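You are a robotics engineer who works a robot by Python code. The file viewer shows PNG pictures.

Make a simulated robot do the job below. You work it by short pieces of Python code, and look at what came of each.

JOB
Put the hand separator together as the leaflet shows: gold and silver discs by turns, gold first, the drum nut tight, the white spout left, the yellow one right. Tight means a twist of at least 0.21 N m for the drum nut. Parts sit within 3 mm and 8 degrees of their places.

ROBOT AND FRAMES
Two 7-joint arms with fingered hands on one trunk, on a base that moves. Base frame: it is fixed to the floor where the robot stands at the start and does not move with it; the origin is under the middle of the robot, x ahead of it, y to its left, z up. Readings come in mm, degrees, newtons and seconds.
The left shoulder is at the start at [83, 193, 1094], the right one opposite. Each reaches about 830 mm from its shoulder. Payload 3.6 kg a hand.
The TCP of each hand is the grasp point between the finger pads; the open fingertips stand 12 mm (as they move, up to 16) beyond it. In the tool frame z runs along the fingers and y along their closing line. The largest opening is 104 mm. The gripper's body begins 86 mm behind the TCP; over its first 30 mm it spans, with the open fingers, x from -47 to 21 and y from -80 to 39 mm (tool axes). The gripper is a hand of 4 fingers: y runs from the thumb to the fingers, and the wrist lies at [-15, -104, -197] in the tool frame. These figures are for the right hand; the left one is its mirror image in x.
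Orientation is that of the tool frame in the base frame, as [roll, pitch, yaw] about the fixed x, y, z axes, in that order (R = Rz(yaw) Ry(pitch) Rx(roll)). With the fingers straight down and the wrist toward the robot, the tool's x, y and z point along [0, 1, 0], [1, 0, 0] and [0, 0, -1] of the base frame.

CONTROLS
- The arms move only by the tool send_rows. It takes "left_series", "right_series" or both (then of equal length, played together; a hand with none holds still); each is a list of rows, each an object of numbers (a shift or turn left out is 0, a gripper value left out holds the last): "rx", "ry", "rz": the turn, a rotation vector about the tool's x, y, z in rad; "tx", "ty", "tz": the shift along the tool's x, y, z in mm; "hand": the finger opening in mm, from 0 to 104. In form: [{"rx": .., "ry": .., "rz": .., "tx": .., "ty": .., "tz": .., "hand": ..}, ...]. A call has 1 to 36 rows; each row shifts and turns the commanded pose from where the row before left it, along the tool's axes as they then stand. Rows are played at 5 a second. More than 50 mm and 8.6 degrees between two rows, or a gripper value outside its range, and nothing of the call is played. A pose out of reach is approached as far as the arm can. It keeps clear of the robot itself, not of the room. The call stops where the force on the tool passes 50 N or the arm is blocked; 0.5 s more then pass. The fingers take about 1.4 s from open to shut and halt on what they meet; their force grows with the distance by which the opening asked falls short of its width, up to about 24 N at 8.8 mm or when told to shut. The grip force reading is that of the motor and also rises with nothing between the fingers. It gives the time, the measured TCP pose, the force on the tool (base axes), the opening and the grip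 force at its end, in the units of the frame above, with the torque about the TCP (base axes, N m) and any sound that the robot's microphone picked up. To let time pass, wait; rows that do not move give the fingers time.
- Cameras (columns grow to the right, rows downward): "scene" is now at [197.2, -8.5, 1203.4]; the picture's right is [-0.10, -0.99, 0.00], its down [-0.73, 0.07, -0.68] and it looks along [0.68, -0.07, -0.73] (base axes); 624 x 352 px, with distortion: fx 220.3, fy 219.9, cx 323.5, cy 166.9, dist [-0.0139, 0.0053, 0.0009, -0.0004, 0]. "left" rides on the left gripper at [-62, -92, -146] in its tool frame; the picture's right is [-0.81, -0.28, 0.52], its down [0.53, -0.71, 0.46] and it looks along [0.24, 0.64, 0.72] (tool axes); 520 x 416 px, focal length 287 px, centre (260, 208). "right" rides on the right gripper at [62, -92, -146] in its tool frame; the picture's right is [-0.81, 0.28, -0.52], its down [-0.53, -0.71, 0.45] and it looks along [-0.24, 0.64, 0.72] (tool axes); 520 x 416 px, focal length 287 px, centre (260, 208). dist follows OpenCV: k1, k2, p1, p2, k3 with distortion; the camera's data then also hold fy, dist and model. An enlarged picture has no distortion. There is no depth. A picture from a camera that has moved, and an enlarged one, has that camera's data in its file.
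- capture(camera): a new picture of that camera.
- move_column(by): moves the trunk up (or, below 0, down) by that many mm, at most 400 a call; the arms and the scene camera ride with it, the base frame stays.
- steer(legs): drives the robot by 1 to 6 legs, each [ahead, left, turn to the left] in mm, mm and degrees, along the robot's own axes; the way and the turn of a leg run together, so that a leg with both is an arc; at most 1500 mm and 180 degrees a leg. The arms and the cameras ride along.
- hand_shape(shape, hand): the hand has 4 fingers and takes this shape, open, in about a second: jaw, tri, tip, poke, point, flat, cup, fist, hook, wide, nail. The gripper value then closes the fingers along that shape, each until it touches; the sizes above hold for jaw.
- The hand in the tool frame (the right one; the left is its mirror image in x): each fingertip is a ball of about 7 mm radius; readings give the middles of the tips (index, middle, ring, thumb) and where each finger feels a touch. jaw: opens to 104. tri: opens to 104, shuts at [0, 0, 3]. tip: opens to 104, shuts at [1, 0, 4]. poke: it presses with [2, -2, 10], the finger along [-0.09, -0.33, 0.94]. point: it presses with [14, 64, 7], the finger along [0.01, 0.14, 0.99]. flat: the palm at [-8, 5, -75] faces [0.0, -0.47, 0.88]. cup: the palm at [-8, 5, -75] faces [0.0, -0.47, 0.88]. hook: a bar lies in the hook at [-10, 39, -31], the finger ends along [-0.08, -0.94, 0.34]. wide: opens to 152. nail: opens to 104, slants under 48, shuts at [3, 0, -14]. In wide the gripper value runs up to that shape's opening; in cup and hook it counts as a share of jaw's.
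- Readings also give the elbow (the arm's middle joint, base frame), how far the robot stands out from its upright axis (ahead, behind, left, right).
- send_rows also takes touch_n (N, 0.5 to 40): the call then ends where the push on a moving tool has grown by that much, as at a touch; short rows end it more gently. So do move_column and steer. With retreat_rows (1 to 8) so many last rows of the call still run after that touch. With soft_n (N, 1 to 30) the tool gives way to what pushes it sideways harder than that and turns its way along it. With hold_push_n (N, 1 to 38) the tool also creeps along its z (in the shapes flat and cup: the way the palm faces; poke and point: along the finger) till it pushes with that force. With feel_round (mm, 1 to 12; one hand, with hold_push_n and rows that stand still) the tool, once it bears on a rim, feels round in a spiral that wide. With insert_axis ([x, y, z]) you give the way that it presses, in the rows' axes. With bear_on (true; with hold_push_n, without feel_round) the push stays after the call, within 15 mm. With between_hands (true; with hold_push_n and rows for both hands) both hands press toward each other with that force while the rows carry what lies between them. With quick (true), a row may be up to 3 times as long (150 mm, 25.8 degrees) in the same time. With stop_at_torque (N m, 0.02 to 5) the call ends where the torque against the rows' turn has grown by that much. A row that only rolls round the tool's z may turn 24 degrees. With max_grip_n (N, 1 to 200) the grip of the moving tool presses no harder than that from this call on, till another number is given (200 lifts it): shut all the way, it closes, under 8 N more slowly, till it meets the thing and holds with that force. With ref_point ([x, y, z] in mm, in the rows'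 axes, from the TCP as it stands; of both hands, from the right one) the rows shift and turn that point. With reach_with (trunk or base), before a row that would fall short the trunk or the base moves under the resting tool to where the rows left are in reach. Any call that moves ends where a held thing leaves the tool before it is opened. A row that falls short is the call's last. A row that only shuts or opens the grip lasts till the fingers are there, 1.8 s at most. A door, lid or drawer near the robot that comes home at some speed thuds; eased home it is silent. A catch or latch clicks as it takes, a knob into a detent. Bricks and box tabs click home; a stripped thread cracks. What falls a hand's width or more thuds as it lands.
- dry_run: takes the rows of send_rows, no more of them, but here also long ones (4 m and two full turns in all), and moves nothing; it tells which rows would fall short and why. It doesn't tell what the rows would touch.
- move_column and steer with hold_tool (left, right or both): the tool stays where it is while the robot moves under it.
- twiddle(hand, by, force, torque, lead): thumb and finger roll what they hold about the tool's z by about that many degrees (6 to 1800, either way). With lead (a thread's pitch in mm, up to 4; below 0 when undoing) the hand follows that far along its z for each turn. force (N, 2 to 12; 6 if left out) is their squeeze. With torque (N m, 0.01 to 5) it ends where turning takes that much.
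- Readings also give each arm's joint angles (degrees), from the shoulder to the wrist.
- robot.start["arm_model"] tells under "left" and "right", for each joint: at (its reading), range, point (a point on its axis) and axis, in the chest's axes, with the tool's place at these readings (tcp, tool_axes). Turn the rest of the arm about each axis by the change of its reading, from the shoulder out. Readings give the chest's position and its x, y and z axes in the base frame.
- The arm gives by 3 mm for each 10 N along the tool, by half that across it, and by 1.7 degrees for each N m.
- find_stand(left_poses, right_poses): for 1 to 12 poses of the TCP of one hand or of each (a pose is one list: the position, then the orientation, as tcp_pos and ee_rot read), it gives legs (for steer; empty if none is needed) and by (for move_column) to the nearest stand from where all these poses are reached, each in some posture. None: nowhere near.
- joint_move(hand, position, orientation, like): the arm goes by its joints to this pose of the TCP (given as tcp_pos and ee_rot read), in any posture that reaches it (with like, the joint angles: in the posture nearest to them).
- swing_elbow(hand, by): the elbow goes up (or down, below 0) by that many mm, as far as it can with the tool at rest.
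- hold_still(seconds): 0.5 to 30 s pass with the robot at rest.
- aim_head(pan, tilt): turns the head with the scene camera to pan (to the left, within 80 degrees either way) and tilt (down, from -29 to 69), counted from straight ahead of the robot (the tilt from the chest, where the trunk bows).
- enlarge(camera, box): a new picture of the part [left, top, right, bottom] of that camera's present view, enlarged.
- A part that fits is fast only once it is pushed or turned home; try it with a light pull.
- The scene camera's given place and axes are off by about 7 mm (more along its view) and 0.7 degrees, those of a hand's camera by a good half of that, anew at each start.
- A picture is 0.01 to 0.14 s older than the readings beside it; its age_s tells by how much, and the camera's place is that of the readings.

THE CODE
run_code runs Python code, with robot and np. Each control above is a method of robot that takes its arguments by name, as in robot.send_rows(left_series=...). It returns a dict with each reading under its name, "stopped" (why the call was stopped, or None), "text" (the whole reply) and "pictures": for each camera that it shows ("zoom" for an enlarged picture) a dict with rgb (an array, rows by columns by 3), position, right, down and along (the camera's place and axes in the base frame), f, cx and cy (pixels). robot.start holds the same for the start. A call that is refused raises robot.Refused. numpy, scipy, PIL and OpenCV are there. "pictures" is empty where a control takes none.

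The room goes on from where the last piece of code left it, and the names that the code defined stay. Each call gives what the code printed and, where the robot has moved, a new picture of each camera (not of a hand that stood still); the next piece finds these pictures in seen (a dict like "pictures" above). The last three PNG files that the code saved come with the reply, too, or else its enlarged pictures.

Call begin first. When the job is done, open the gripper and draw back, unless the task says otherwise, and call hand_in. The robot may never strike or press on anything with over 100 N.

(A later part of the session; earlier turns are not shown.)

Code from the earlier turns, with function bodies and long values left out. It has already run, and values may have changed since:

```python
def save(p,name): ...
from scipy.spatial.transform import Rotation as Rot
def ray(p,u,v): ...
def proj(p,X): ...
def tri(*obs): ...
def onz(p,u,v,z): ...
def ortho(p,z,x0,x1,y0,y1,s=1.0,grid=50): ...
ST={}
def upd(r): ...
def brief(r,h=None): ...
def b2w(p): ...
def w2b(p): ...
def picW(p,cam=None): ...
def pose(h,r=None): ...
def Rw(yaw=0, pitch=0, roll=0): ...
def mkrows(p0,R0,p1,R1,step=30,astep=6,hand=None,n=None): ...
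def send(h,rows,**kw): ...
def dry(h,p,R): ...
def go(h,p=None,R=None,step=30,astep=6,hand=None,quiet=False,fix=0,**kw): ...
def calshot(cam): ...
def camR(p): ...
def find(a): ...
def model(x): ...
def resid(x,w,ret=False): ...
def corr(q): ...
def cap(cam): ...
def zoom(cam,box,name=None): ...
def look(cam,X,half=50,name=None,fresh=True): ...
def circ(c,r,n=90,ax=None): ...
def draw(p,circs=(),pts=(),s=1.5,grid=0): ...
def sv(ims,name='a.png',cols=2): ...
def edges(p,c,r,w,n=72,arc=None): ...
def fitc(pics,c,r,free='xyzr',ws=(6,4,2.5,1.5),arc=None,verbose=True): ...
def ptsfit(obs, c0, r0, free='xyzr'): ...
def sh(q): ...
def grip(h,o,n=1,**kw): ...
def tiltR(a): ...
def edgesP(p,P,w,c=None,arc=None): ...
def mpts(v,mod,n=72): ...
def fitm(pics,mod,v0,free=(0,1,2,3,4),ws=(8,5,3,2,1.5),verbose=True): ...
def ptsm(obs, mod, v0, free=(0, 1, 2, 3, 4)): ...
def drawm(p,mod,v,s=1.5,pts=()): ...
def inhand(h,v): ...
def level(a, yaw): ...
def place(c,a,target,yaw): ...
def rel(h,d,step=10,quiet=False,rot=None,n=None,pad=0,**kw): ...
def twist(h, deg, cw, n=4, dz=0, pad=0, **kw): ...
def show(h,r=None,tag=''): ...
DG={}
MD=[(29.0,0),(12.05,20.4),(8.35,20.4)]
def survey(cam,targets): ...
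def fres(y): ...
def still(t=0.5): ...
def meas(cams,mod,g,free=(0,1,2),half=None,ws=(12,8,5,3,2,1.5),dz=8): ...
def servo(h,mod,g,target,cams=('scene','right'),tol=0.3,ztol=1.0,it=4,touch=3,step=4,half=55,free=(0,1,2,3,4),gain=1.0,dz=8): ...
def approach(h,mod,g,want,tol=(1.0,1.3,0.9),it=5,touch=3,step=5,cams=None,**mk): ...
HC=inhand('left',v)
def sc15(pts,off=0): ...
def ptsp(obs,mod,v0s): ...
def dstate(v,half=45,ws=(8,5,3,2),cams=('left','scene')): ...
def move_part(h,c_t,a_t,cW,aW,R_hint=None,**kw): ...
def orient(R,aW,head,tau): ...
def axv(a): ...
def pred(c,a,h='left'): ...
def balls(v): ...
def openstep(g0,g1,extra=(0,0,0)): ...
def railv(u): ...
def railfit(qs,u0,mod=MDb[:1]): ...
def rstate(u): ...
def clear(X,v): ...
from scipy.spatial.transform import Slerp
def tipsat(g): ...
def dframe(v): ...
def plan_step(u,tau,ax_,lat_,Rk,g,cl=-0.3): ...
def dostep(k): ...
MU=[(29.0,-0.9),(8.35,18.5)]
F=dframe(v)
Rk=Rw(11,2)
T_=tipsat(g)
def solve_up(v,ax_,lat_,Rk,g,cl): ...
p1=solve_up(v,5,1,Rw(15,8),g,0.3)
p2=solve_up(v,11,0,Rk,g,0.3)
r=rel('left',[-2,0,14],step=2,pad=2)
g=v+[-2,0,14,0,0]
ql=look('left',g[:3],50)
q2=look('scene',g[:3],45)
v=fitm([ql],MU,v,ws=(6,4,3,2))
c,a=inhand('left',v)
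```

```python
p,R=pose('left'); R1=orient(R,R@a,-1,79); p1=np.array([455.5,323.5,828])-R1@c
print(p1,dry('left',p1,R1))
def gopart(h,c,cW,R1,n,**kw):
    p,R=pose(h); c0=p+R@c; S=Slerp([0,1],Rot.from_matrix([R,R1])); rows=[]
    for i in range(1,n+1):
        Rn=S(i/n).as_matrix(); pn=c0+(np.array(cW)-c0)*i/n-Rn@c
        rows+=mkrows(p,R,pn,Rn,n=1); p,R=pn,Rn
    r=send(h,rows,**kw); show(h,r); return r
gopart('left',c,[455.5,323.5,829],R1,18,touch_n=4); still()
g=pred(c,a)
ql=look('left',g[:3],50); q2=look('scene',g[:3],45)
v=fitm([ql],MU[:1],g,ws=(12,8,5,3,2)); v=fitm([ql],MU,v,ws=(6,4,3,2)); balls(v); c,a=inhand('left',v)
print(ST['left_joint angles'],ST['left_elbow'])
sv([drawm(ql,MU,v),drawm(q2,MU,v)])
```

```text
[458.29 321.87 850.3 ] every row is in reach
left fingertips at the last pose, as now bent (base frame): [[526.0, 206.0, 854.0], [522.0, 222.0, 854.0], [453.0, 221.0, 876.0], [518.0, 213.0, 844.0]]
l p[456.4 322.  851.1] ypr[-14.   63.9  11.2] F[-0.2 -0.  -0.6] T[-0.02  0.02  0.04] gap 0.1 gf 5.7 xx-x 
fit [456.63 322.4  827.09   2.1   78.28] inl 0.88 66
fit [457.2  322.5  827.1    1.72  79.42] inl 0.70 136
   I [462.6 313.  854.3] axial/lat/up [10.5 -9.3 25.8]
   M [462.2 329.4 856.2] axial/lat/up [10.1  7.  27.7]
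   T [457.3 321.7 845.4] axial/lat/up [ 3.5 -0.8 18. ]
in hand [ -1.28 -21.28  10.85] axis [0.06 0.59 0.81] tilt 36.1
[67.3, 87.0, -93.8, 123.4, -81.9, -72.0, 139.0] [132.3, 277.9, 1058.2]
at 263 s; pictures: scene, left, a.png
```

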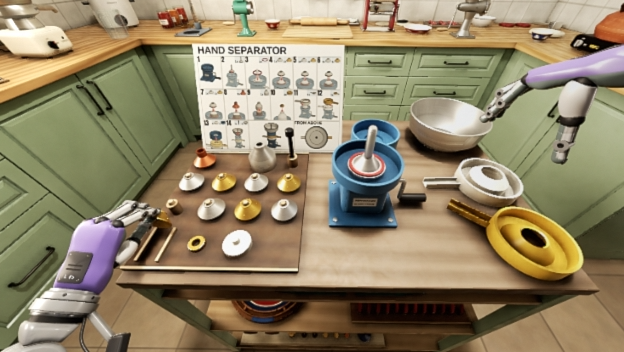

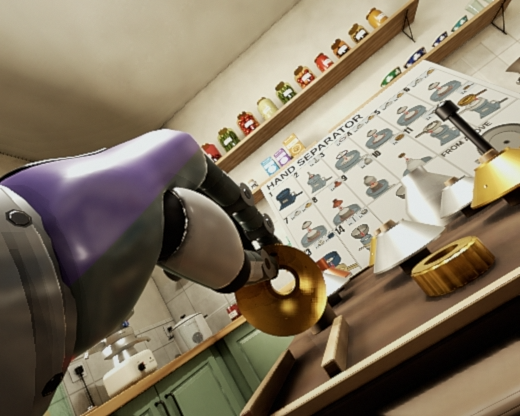

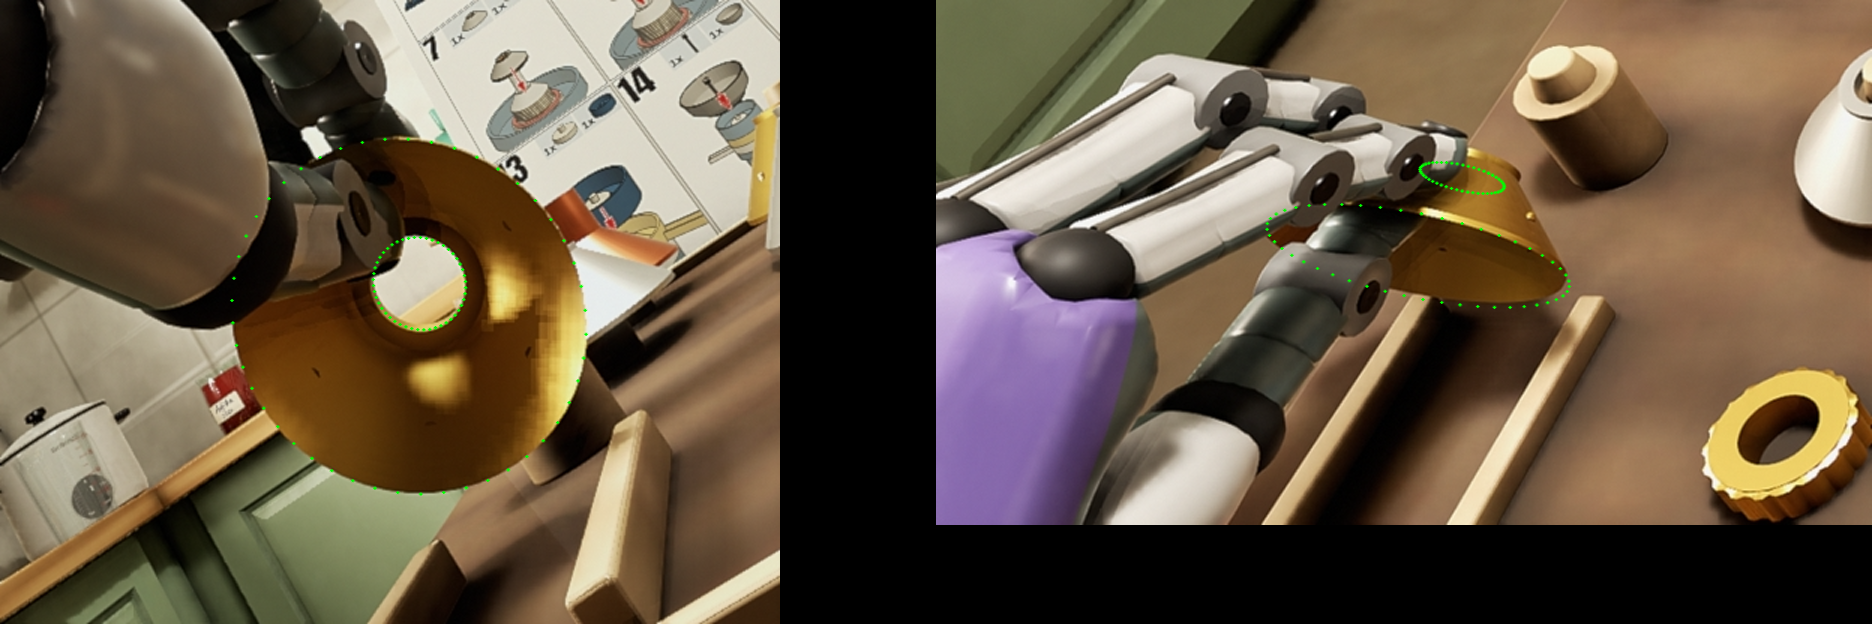

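```python
r=rel('left',[0.5,1,-8.6],n=4,pad=1)
p,R=pose('left')
rows=[dict(ty=-1.5,hand=4.0),dict(tx=0.0),dict(ty=-2.5),dict(hand=9.0),dict(ty=-2.5),dict(hand=14.0),dict(tx=0.0),dict(tx=0.0)]
r=send('left',rows); show('left'); still()
g=np.array([457.5,323.5,818.5,1.7,79])
ql=look('left',g[:3],50); q2=look('scene',g[:3],45)
v=fitm([ql],MU[:1],g,ws=(20,12,8,5,3,2)); v=fitm([ql],MU,v,ws=(6,4,3,2)); balls(v)
sv([drawm(ql,MU,v),drawm(q2,MU,v)])
```

```text
l p[456.9 322.8 842.5] ypr[-14.   63.9  11.4] F[ 0.3  0.7 -0.1] T[0. 0. 0.] gap 0.1 gf 6.2 xx-x 
l p[455.6 323.6 836.1] ypr[-13.8  63.9  11.2] Fm[ 0.2  0.  -0.2] T[-0.02  0.04  0.01] gap 12.8 gf 0.2  
fit [455.8  322.72 819.77  14.77  82.79] inl 0.81 57
fit [456.56 322.93 819.77  13.42  83.05] inl 0.70 122
   I [464.9 313.1 846.5] axial/lat/up [12.5 -8.4 25.6]
   M [466.2 330.7 847.9] axial/lat/up [11.1  9.2 27.1]
   T [452.  324.9 821.1] axial/lat/up [-4.6  1.2  1.8]
at 267 s; pictures: scene, left, a.png
```

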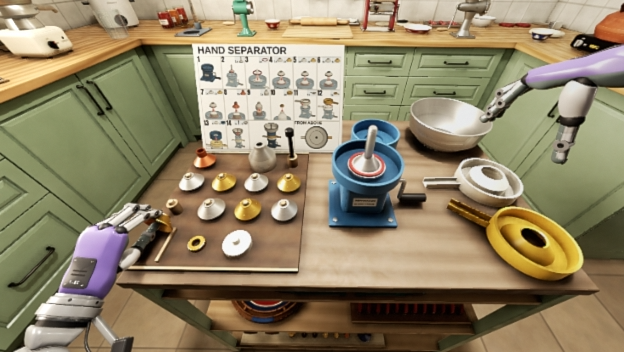

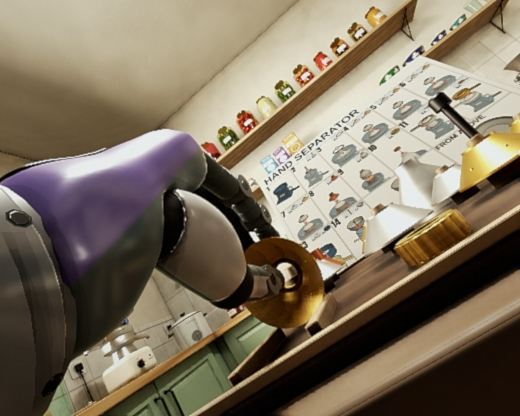

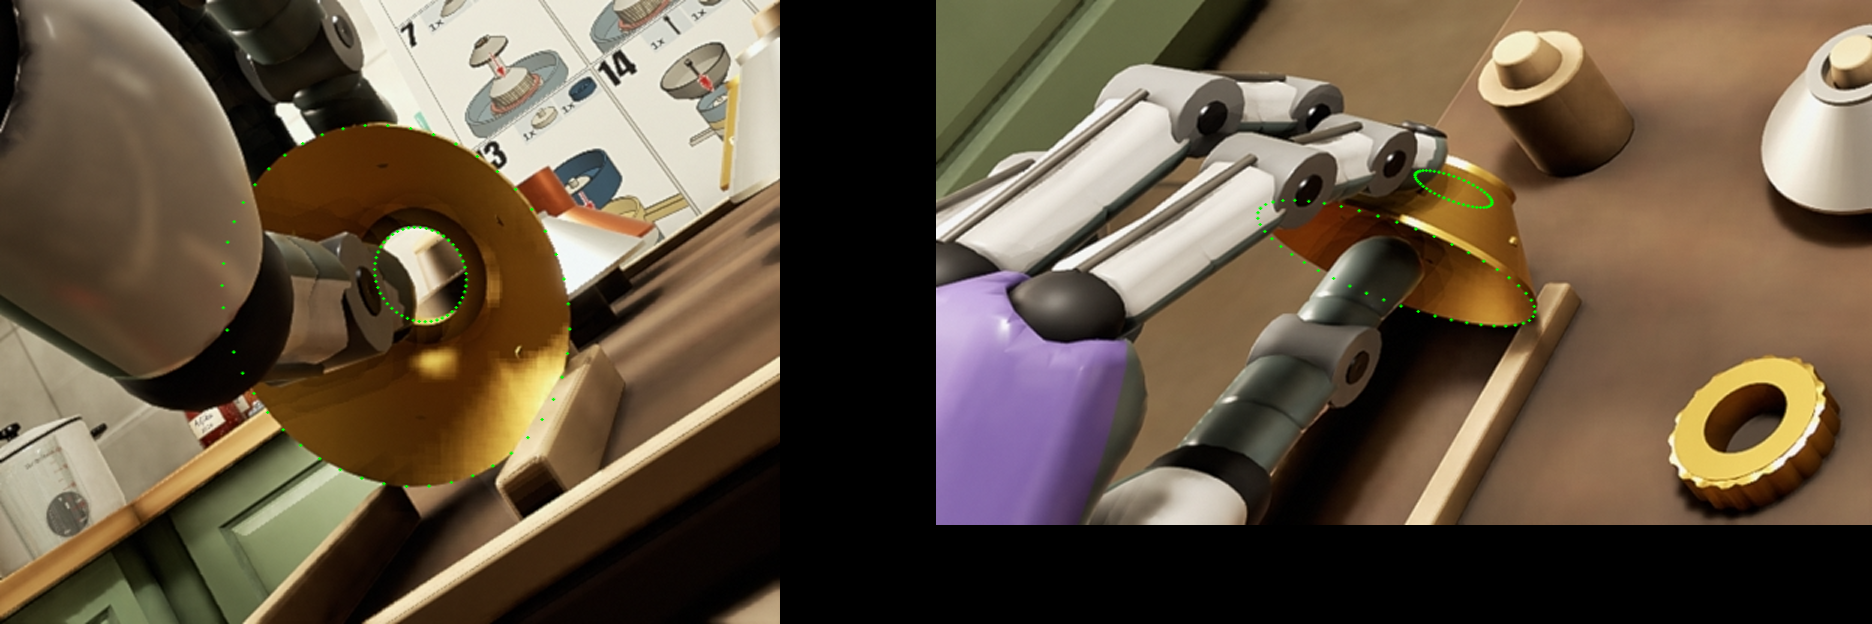

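```python
p,R=pose('left'); m=tipsat(13)[:2].mean(0); M0=p+R@m; print(M0)
gopart('left',m,M0+[-0.5,0,-0.5],Rw(-8,35,4),12); still()
ql=look('left',v[:3],50); q2=look('scene',v[:3],45)
v=fitm([ql],MU[:1],v,ws=(20,12,8,5,3,2)); balls(v)
sv([drawm(ql,MU,v),drawm(q2,MU,v)])
```

```text
[464.76 322.2  846.68]
l p[450.9 323.4 841.9] ypr[-8.1 35.   4. ] F[ 0.2 -0.3 -0.5] T[-0.01 -0.01  0.03] gap 12.8 gf 0.0  
fit [454.21 323.93 818.44  18.01  82.11] inl 0.90 59
   I [464.3 313.1 846.3] axial/lat/up [15.  -8.4 26.5]
   M [466.1 330.7 847.2] axial/lat/up [13.   9.2 27.5]
   T [440.7 325.2 830.5] axial/lat/up [-12.2  -1.7  13.4]
at 271 s; pictures: scene, left, a.png
```

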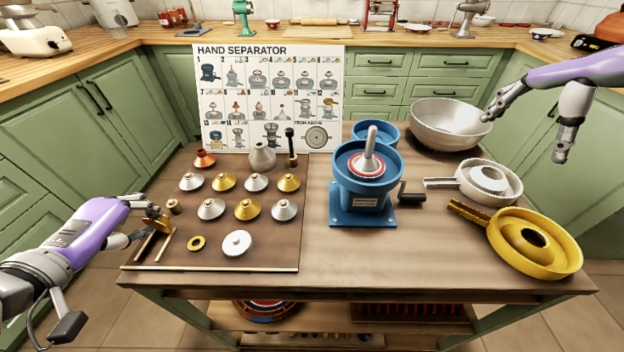

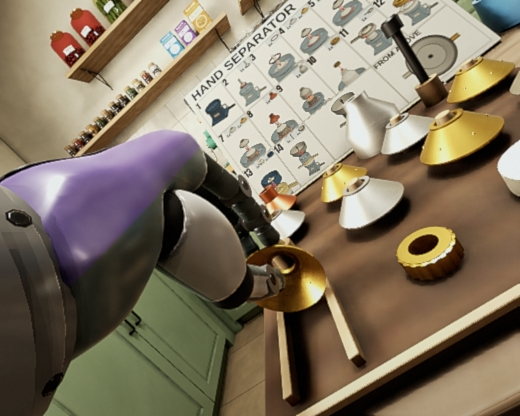

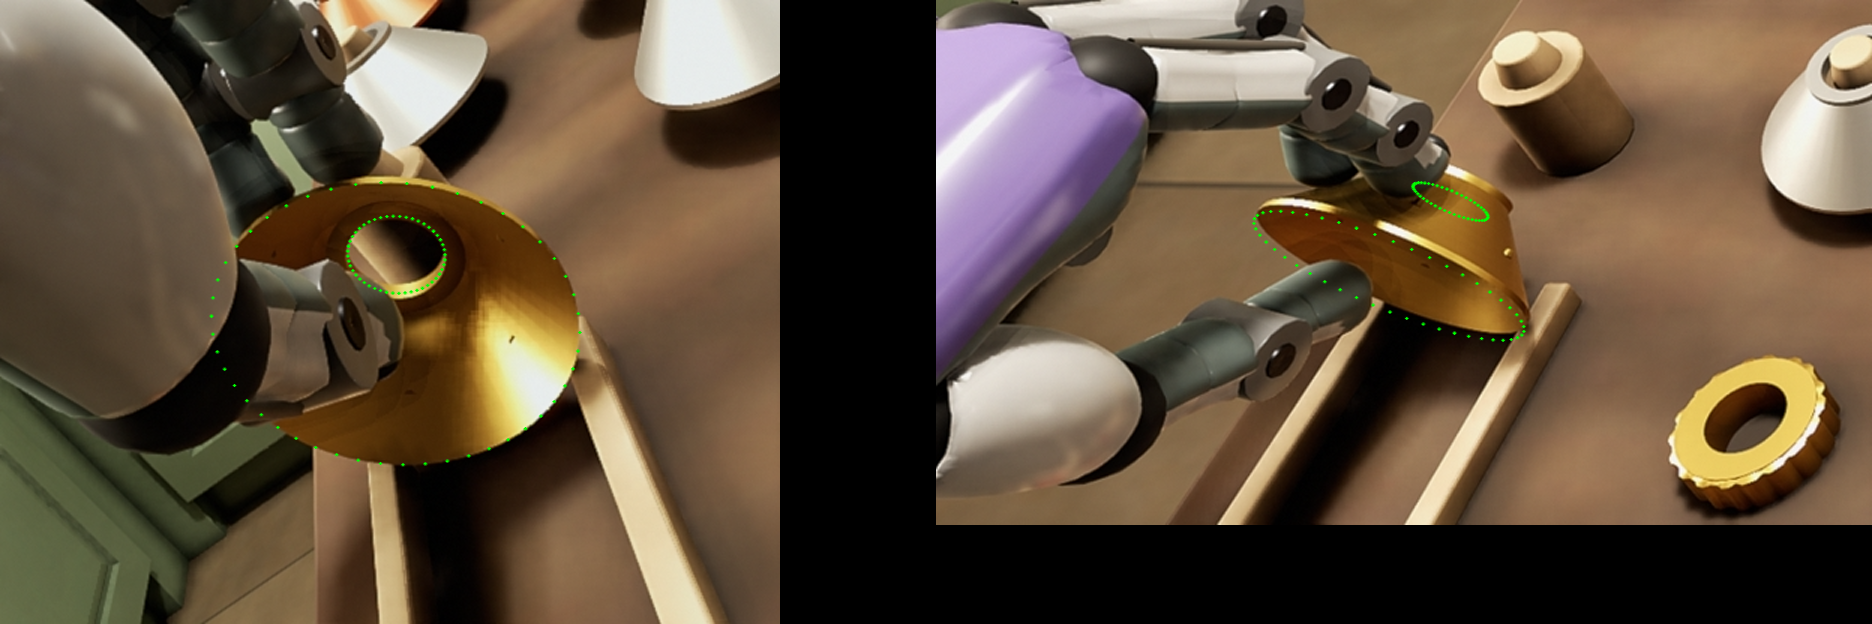

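```python
p,R=pose('left'); M0=p+R@m
gopart('left',m,M0+[0,0,0],Rw(-6,0,2),14)
rows=[]
for g_ in(18,23,28,33): rows+=[dict(ty=-2.5),dict(hand=float(g_))]
send('left',rows+[dict(tx=0.0)]*2); show('left')
ql=look('left',v[:3],50); q2=look('scene',v[:3],45)
v=fitm([ql],MU[:1],v,ws=(20,12,8,5,3,2)); balls(v)
sv([drawm(ql,MU,v),drawm(q2,MU,v)])
```

```text
l p[450.2 324.3 851.9] ypr[-5.9 -0.   2. ] F[-0.5 -1.2 -0.4] T[ 0.03 -0.01 -0.01] gap 12.8 gf 0.0  
l p[440.2 326.4 850.1] ypr[-6. -0.  2.] Fm[-0.1 -0.   0.3] T[0.   0.   0.03] gap 30.6 gf 0.1  
fit [452.05 324.5  818.12  22.91  81.64] inl 0.97 65
   I [463.4 315.  846.2] axial/lat/up [16.  -6.1 26.7]
   M [464.  333.4 846.5] axial/lat/up [11.6 11.8 27.5]
   T [415.9 329.6 847.4] axial/lat/up [-33.4  -4.9  32.5]
at 277 s; pictures: scene, left, a.png
```

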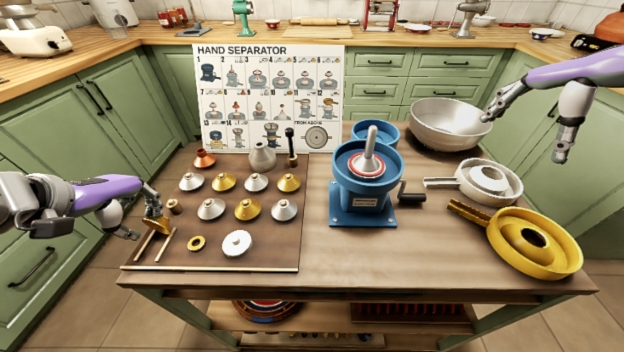

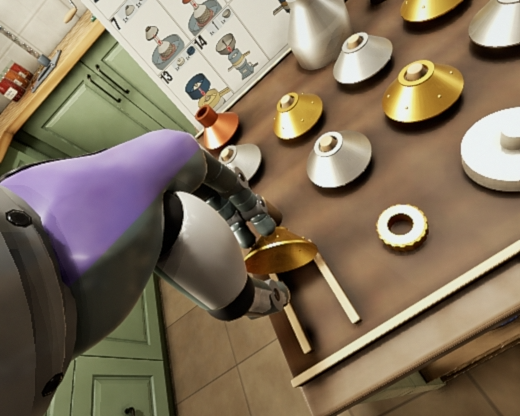

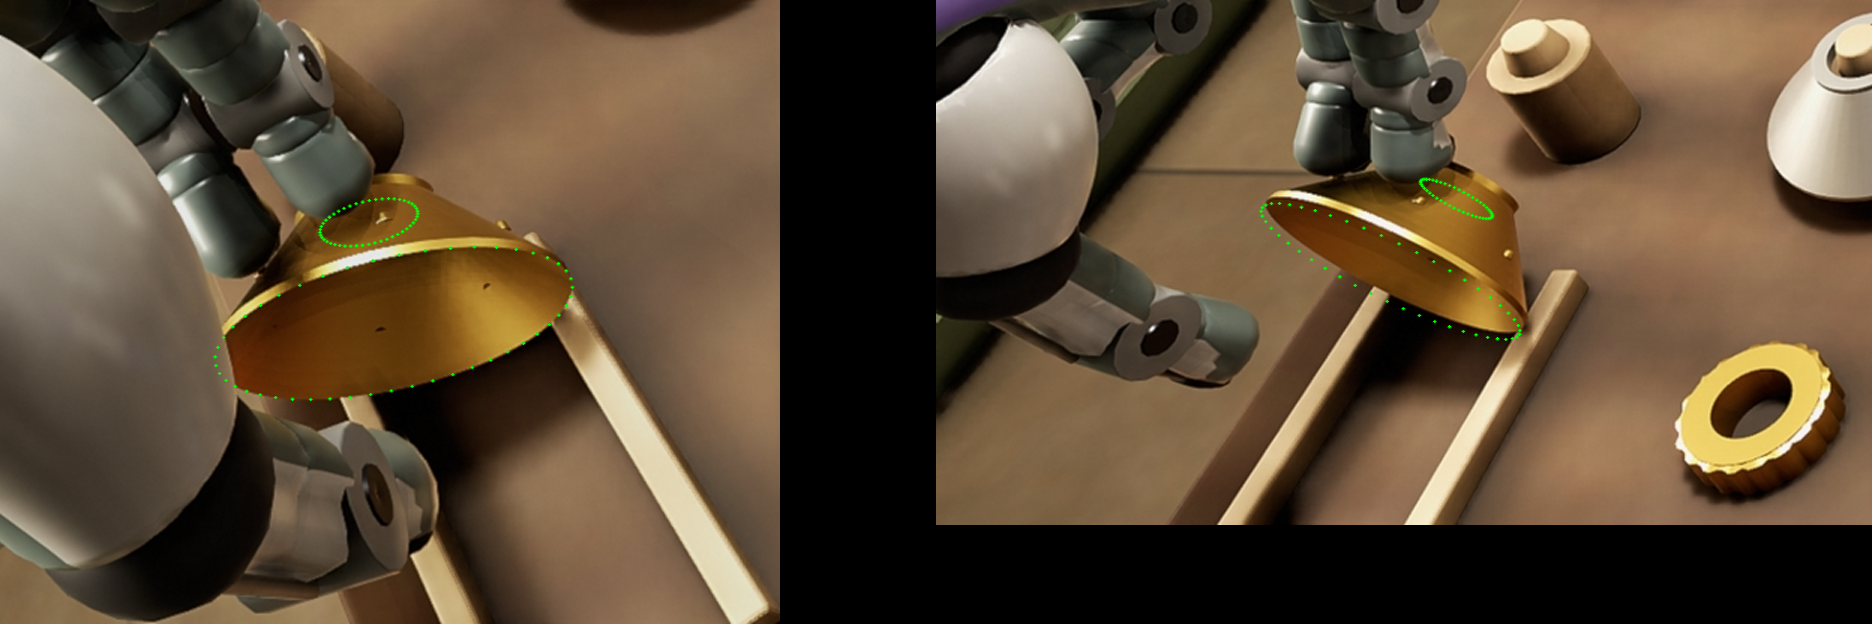

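```python
rel('left',[-11,1,-1],step=1.2,pad=4)
still()
ql=look('left',[440,326,812],50); q2=look('scene',[440,326,808],45)
sv([draw(ql),draw(q2)])
```

```text
l p[430.3 324.9 849.4] ypr[-6. -0.  2.] Fm[-0.2 -0.2  0. ] T[0.02 0.02 0.  ] gap 30.6 gf 0.1
at 280 s; pictures: scene, left, a.png
```

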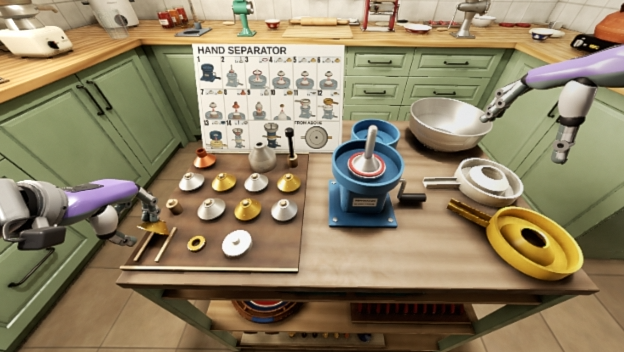

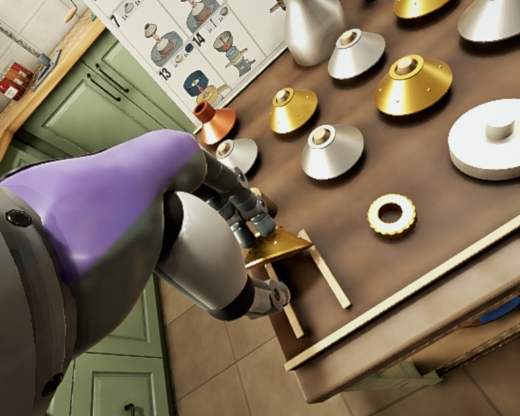

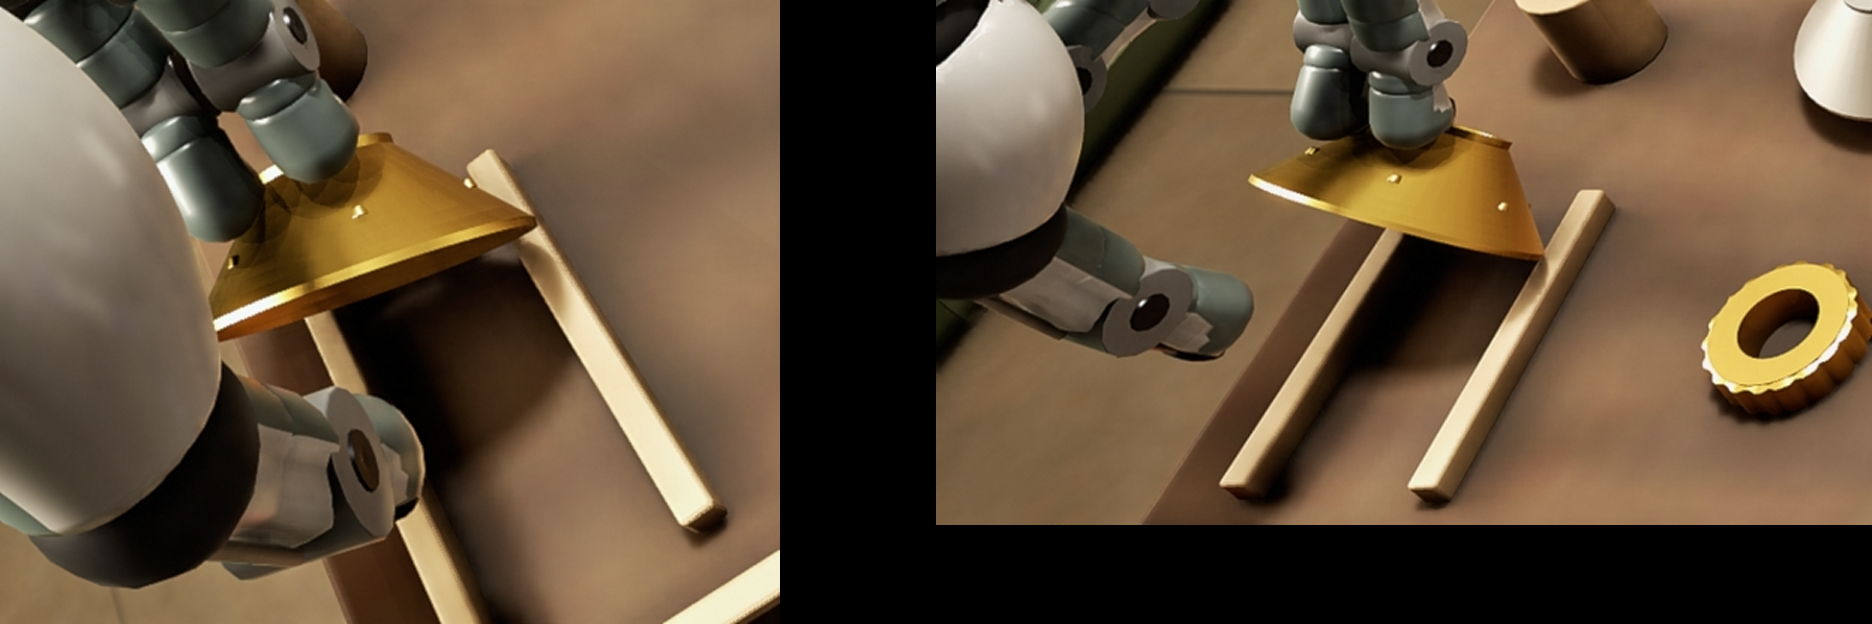

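```python
rel('left',[-8,0,-1],step=1.0,pad=4)
still()
ql=look('left',[436,326,806],50); q2=look('scene',[436,326,806],45)
sv([draw(ql),draw(q2)])
```

```text
l p[422.1 326.5 848.8] ypr[-6. -0.  2.] Fm[ 0.1  0.2 -0.2] T[ 0.01 -0.   -0.01] gap 30.6 gf 0.1
at 283 s; pictures: scene, left, a.png
```

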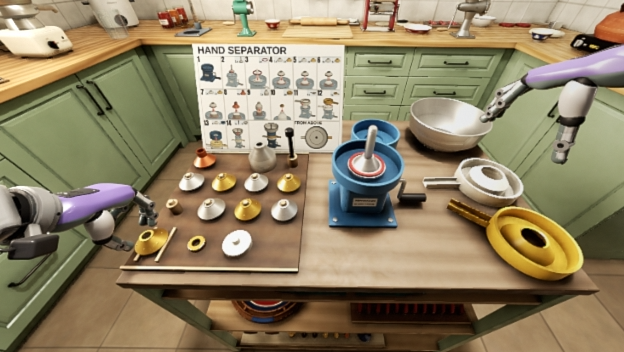

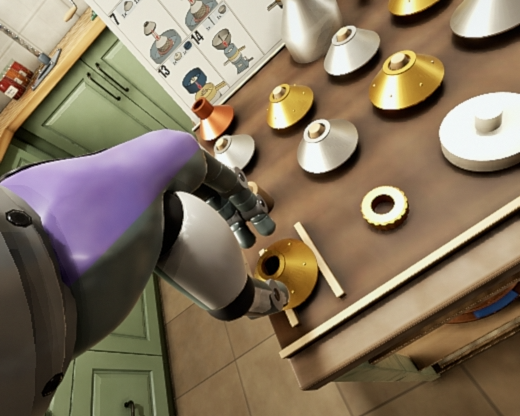

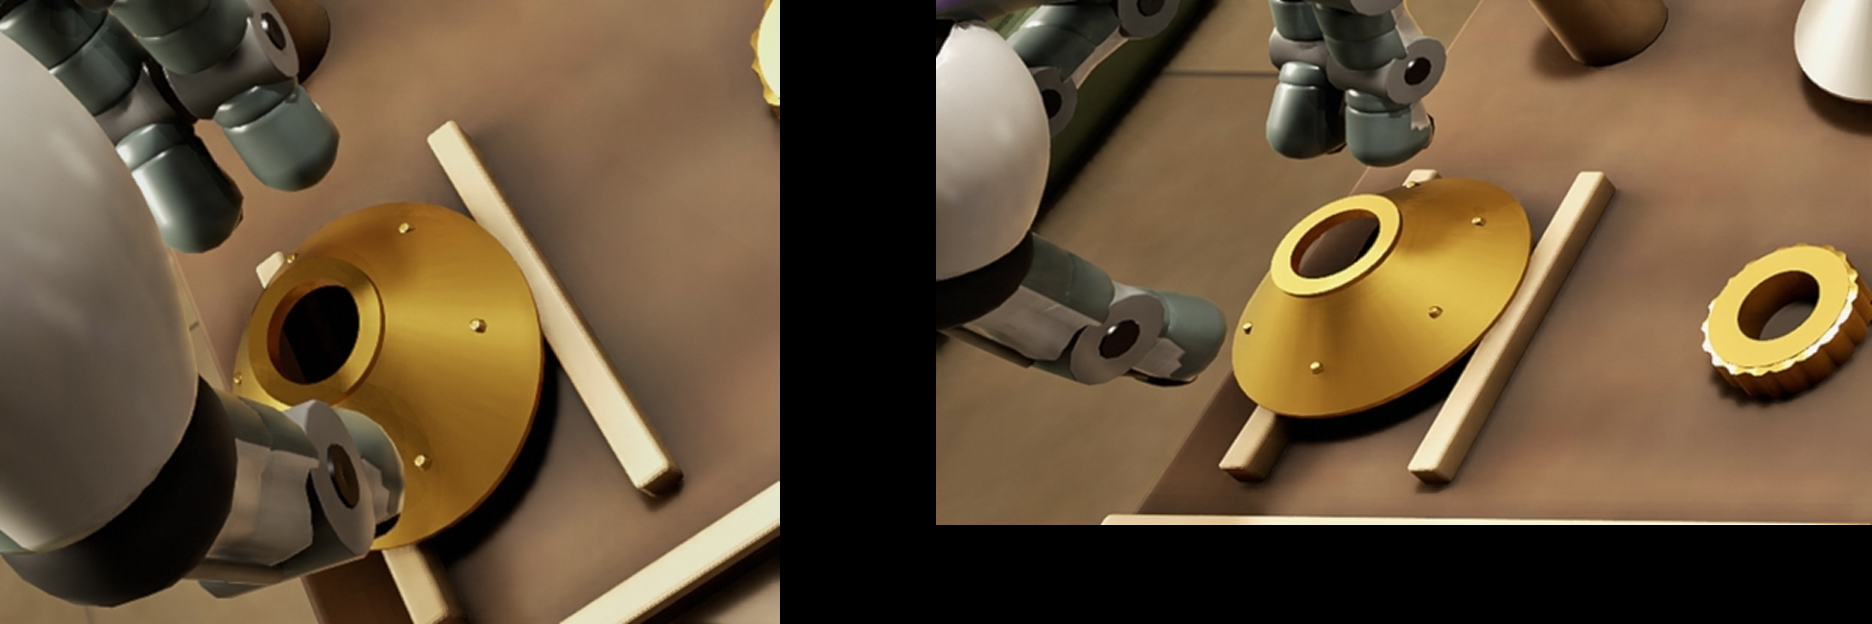

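```python
obs=[(ql,0,sc15([(400,203),(490,235),(538,320),(520,440),(440,535)])),(ql,1,sc15([(330,256),(378,320),(310,400),(250,340)])),(q2,0,sc15([(1460,180),(1528,230),(1480,335),(1380,400),(1290,415),(1233,350)],936)),(q2,1,sc15([(1365,195),(1398,225),(1310,293),(1272,270)],936))]
v=ptsp(obs,MD,[[434,333,795,5,0]])
v=fitm([ql,q2],MD,v,ws=(4,3,2)); VLOST=v.copy(); print(fitm([q2],MD,v,ws=(3,2)))
sv([drawm(ql,MD,v),drawm(q2,MD,v)])
go('left',[430,320,900],Rw(-20),step=15)
```

```text
1.53 [435.19 335.34 795.36  -0.58   1.51]
fit [436.02 336.07 795.18   0.3   -0.34] inl 0.74 410
fit [434.45 333.69 797.77   0.13  -0.07] inl 0.95 215
[434.45 333.69 797.77   0.13  -0.07]
l p[429.9 318.7 900.2] ypr[-20.1   0.3   0. ] F[-0.   0.3  0.7] T[0.03 0.   0.03] gap 30.6 gf 0.1
at 284 s; pictures: scene, left, a.png
```

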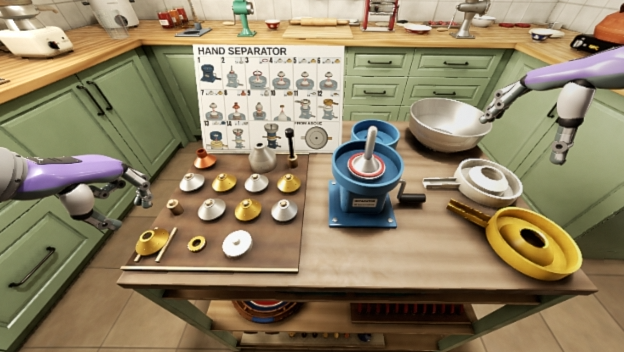

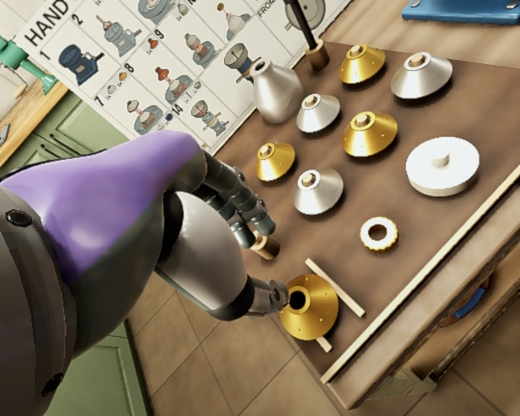

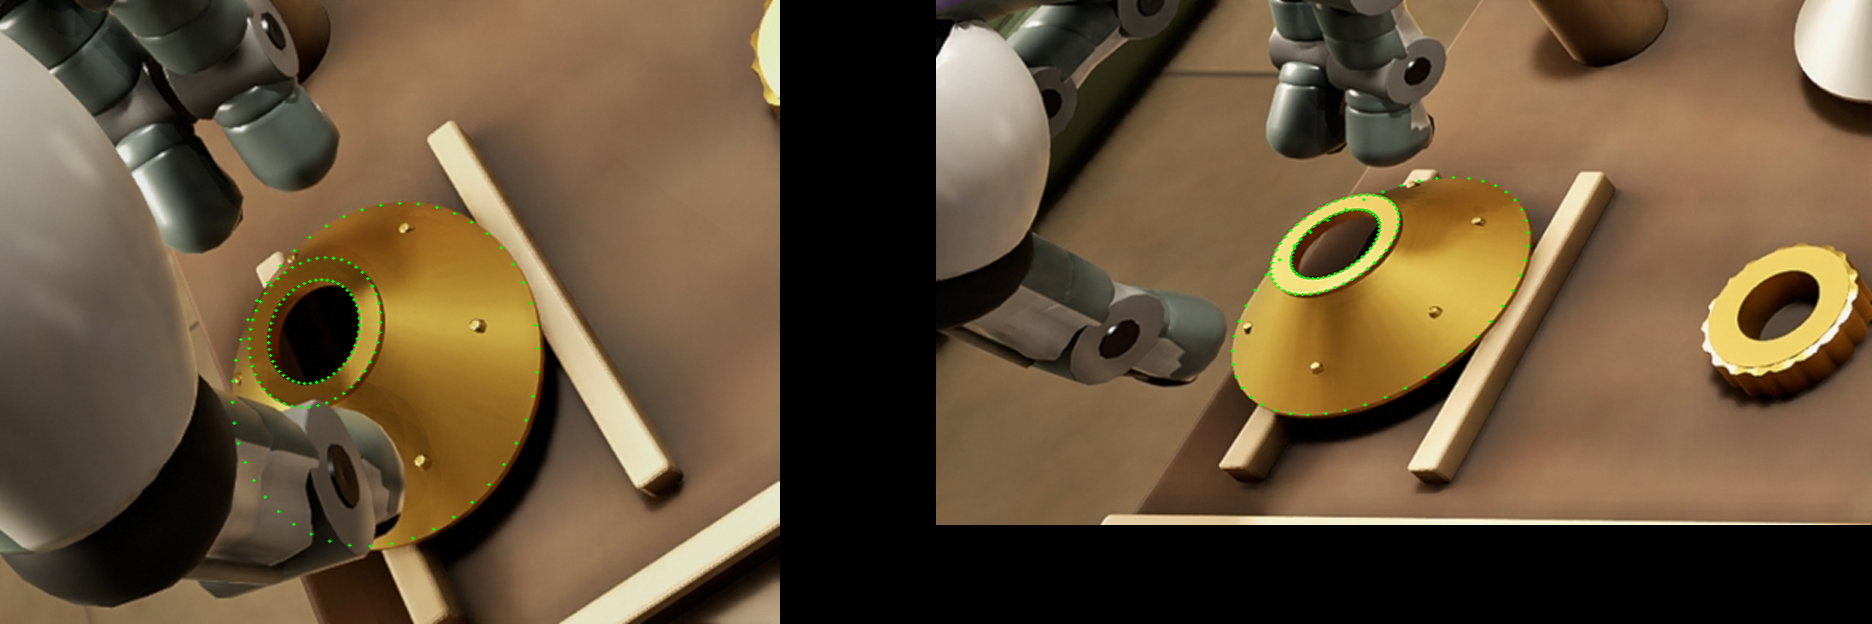

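```python
g=DG[0,2]
go('left',[g[0],g[1],900],Rw(-45),step=30,hand=60)
go('left',[g[0],g[1],840],Rw(-45),step=20); still()
v,qs=approach('left',MD,g,[0.0,0.6,11.5],tol=(0.8,0.7,1.5),it=6)
def dm(cams=('left',),g=None,mod=MD):
    p,R=pose('left'); g=pred(*HC) if g is None else g
    qs=[look(c_,g[:3]+[0,0,8],45) for c_ in cams]
    v=fitm(qs,mod,g,ws=(12,8,5,3,2)); inhand('left',v); return v,qs
r=grip('left',0,6,max_grip_n=2); show('left'); print(r['left_fingertips'],r.get('left_touch'))
v,qs=dm(('left','scene'),v)
ims=[drawm(q,MD,v,1.2) for q in qs]
r=rel('left',[0,0,4],step=1,pad=3); print(r.get('left_touch'))
v,qs=dm(('left','scene'),v+[0,0,2,0,0])
sv(ims+[drawm(q,MD,v,1.2) for q in qs])
```

```text
l p[509.4 157.  900.2] ypr[-44.7  -0.4  -0.2] F[-0.3  0.2  0.5] T[-0.02  0.01  0.01] gap 57.6 gf 0.1  
l p[509.1 161.7 838.8] ypr[-44.9  -0.2   0. ] F[-0.2  0.2  0. ] T[-0.02  0.07  0.01] gap 57.6 gf 0.1  
fit [509.9  159.2  801.37   0.     0.  ] inl 0.88 198
  in hand [-1.25  2.18 37.53]
fit [509.46 158.36 801.65   0.     0.  ] inl 0.82 185
  in hand [-0.92 -0.25 13.15]
fit [508.12 158.76 801.22   0.     0.  ] inl 0.81 188
  in hand [-0.08 -1.62 10.18]
fit [508.8  158.54 801.8    0.     0.  ] inl 0.82 186
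  in hand [-0.02  1.44 10.9 ]
fit [508.78 158.47 801.89   0.     0.  ] inl 0.84 186
  in hand [-0.17  1.52 10.7 ]
fit [508.78 158.78 801.6    0.     0.  ] inl 0.86 188
  in hand [-0.66  0.21 12.3 ]
l p[508.7 157.7 814.7] ypr[-45.4  -0.1   0.1] Fm[-0.  -0.1  0.8] T[ 0.   -0.02  0.02] gap 41.6 gf 1.9 xx-x 
[[-8.5, 25.4, 3.8], [9.6, 29.0, 3.9], [25.2, -7.2, -59.4], [-0.2, -29.1, 3.1]] [[-7.9, 22.0, 8.3], [4.4, 25.6, 10.8], None, [1.3, -24.4, 6.9]]
fit [509.01 159.07 801.73   0.57  -0.03] inl 0.56 396
in hand [ 1.13 -0.74 12.98] axis [-0.01  0.01 -1.  ] tilt 0.4
l p[509.8 157.2 816.5] ypr[-45.4  -0.1   0. ] Fm[-0.3  0.2  0.6] T[ 0.04  0.05 -0.04] gap 37.8 gf 2.3 -x-x 
[None, [4.5, 23.8, 11.8], None, [0.3, -21.5, 7.4]]
fit [508.88 158.93 800.76   0.51  -0.31] inl 0.53 401
in hand [ 0.56 -1.86 15.75] axis [-0.01  0.   -1.  ] tilt 0.6
at 296 s; pictures: scene, left, a.png
```

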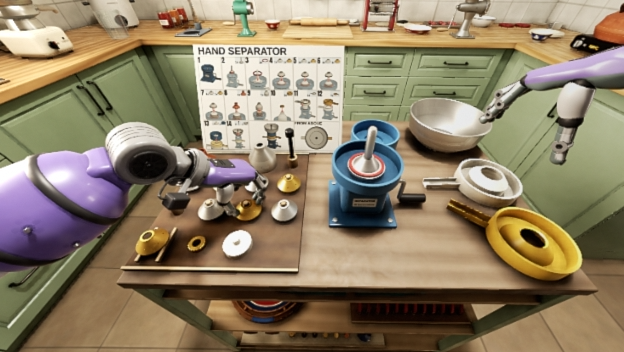

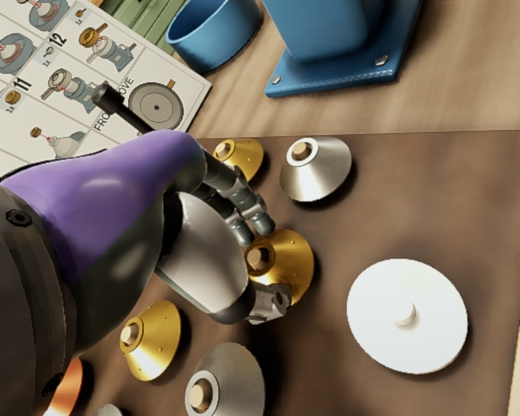

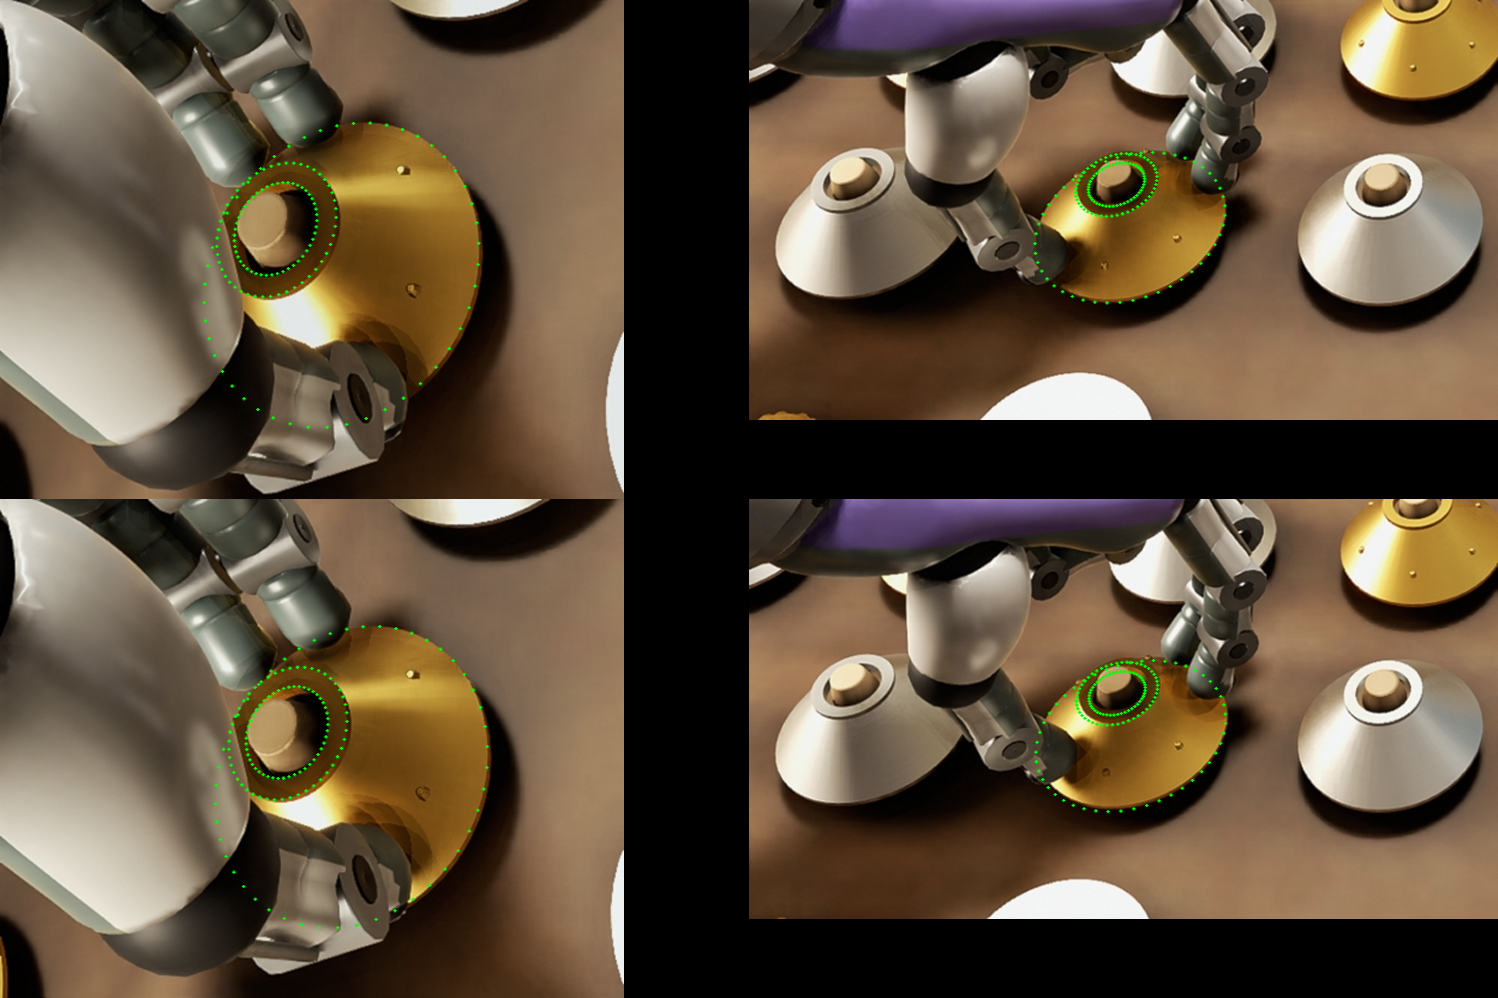

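```python
grip('left',70,3)
v,qs=approach('left',MD,DG[0,2],[0.0,0.6,1.0],tol=(0.7,0.8,1.5),it=5)
r=rel('left',[0,0,-6],step=0.8,touch_n=1.5,pad=2)
v,qs=meas(['left'],MD,v); inhand('left',v); print(ST['left_fingertips'],ST.get('left_touch'))
sv([drawm(qs[0],MD,v),draw(look('scene',v[:3],45))])
```

```text
fit [508.82 158.87 800.57   0.     0.  ] inl 0.85 193
  in hand [ 0.48 -1.87 15.53]
fit [508.68 158.66 801.65   0.     0.  ] inl 0.87 153
  in hand [-2.55  2.06  0.84]
fit [509.84 158.13 801.7    0.     0.  ] inl 0.90 140
  in hand [0.75 2.61 1.7 ]
fit [509.92 159.48 801.84   0.     0.  ] inl 0.91 151
  in hand [0.28 0.46 0.96]
l p[509.5 158.1 800.3] ypr[-45.4  -0.   -0. ] F[-0.4 -0.4 -0.6] T[-0.02 -0.02 -0.02] gap 68.8 gf 0.0 -x-- {'stopped': 'stopped in row 6 (left hand): the force on the tool changed by as much as was asked; the commanded pose now li'}
fit [508.85 159.07 800.87   0.     0.  ] inl 0.91 127
code23:48: RuntimeWarning: invalid value encountered in arccos
  print('in hand',c,'axis',a.round(3),'tilt %.1f'%np.degrees(np.arccos(abs(a[2])))); return c,a
in hand [ 0.23 -1.11 -0.57] axis [ 0. -0. -1.] tilt nan
[[-9.1, 41.7, 4.3], [9.2, 41.8, 4.0], [24.9, -7.4, -55.8], [0.8, -42.9, 2.7]] [None, [13.6, 42.1, 12.7], None, None]
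at 303 s; pictures: scene, left, a.png
```

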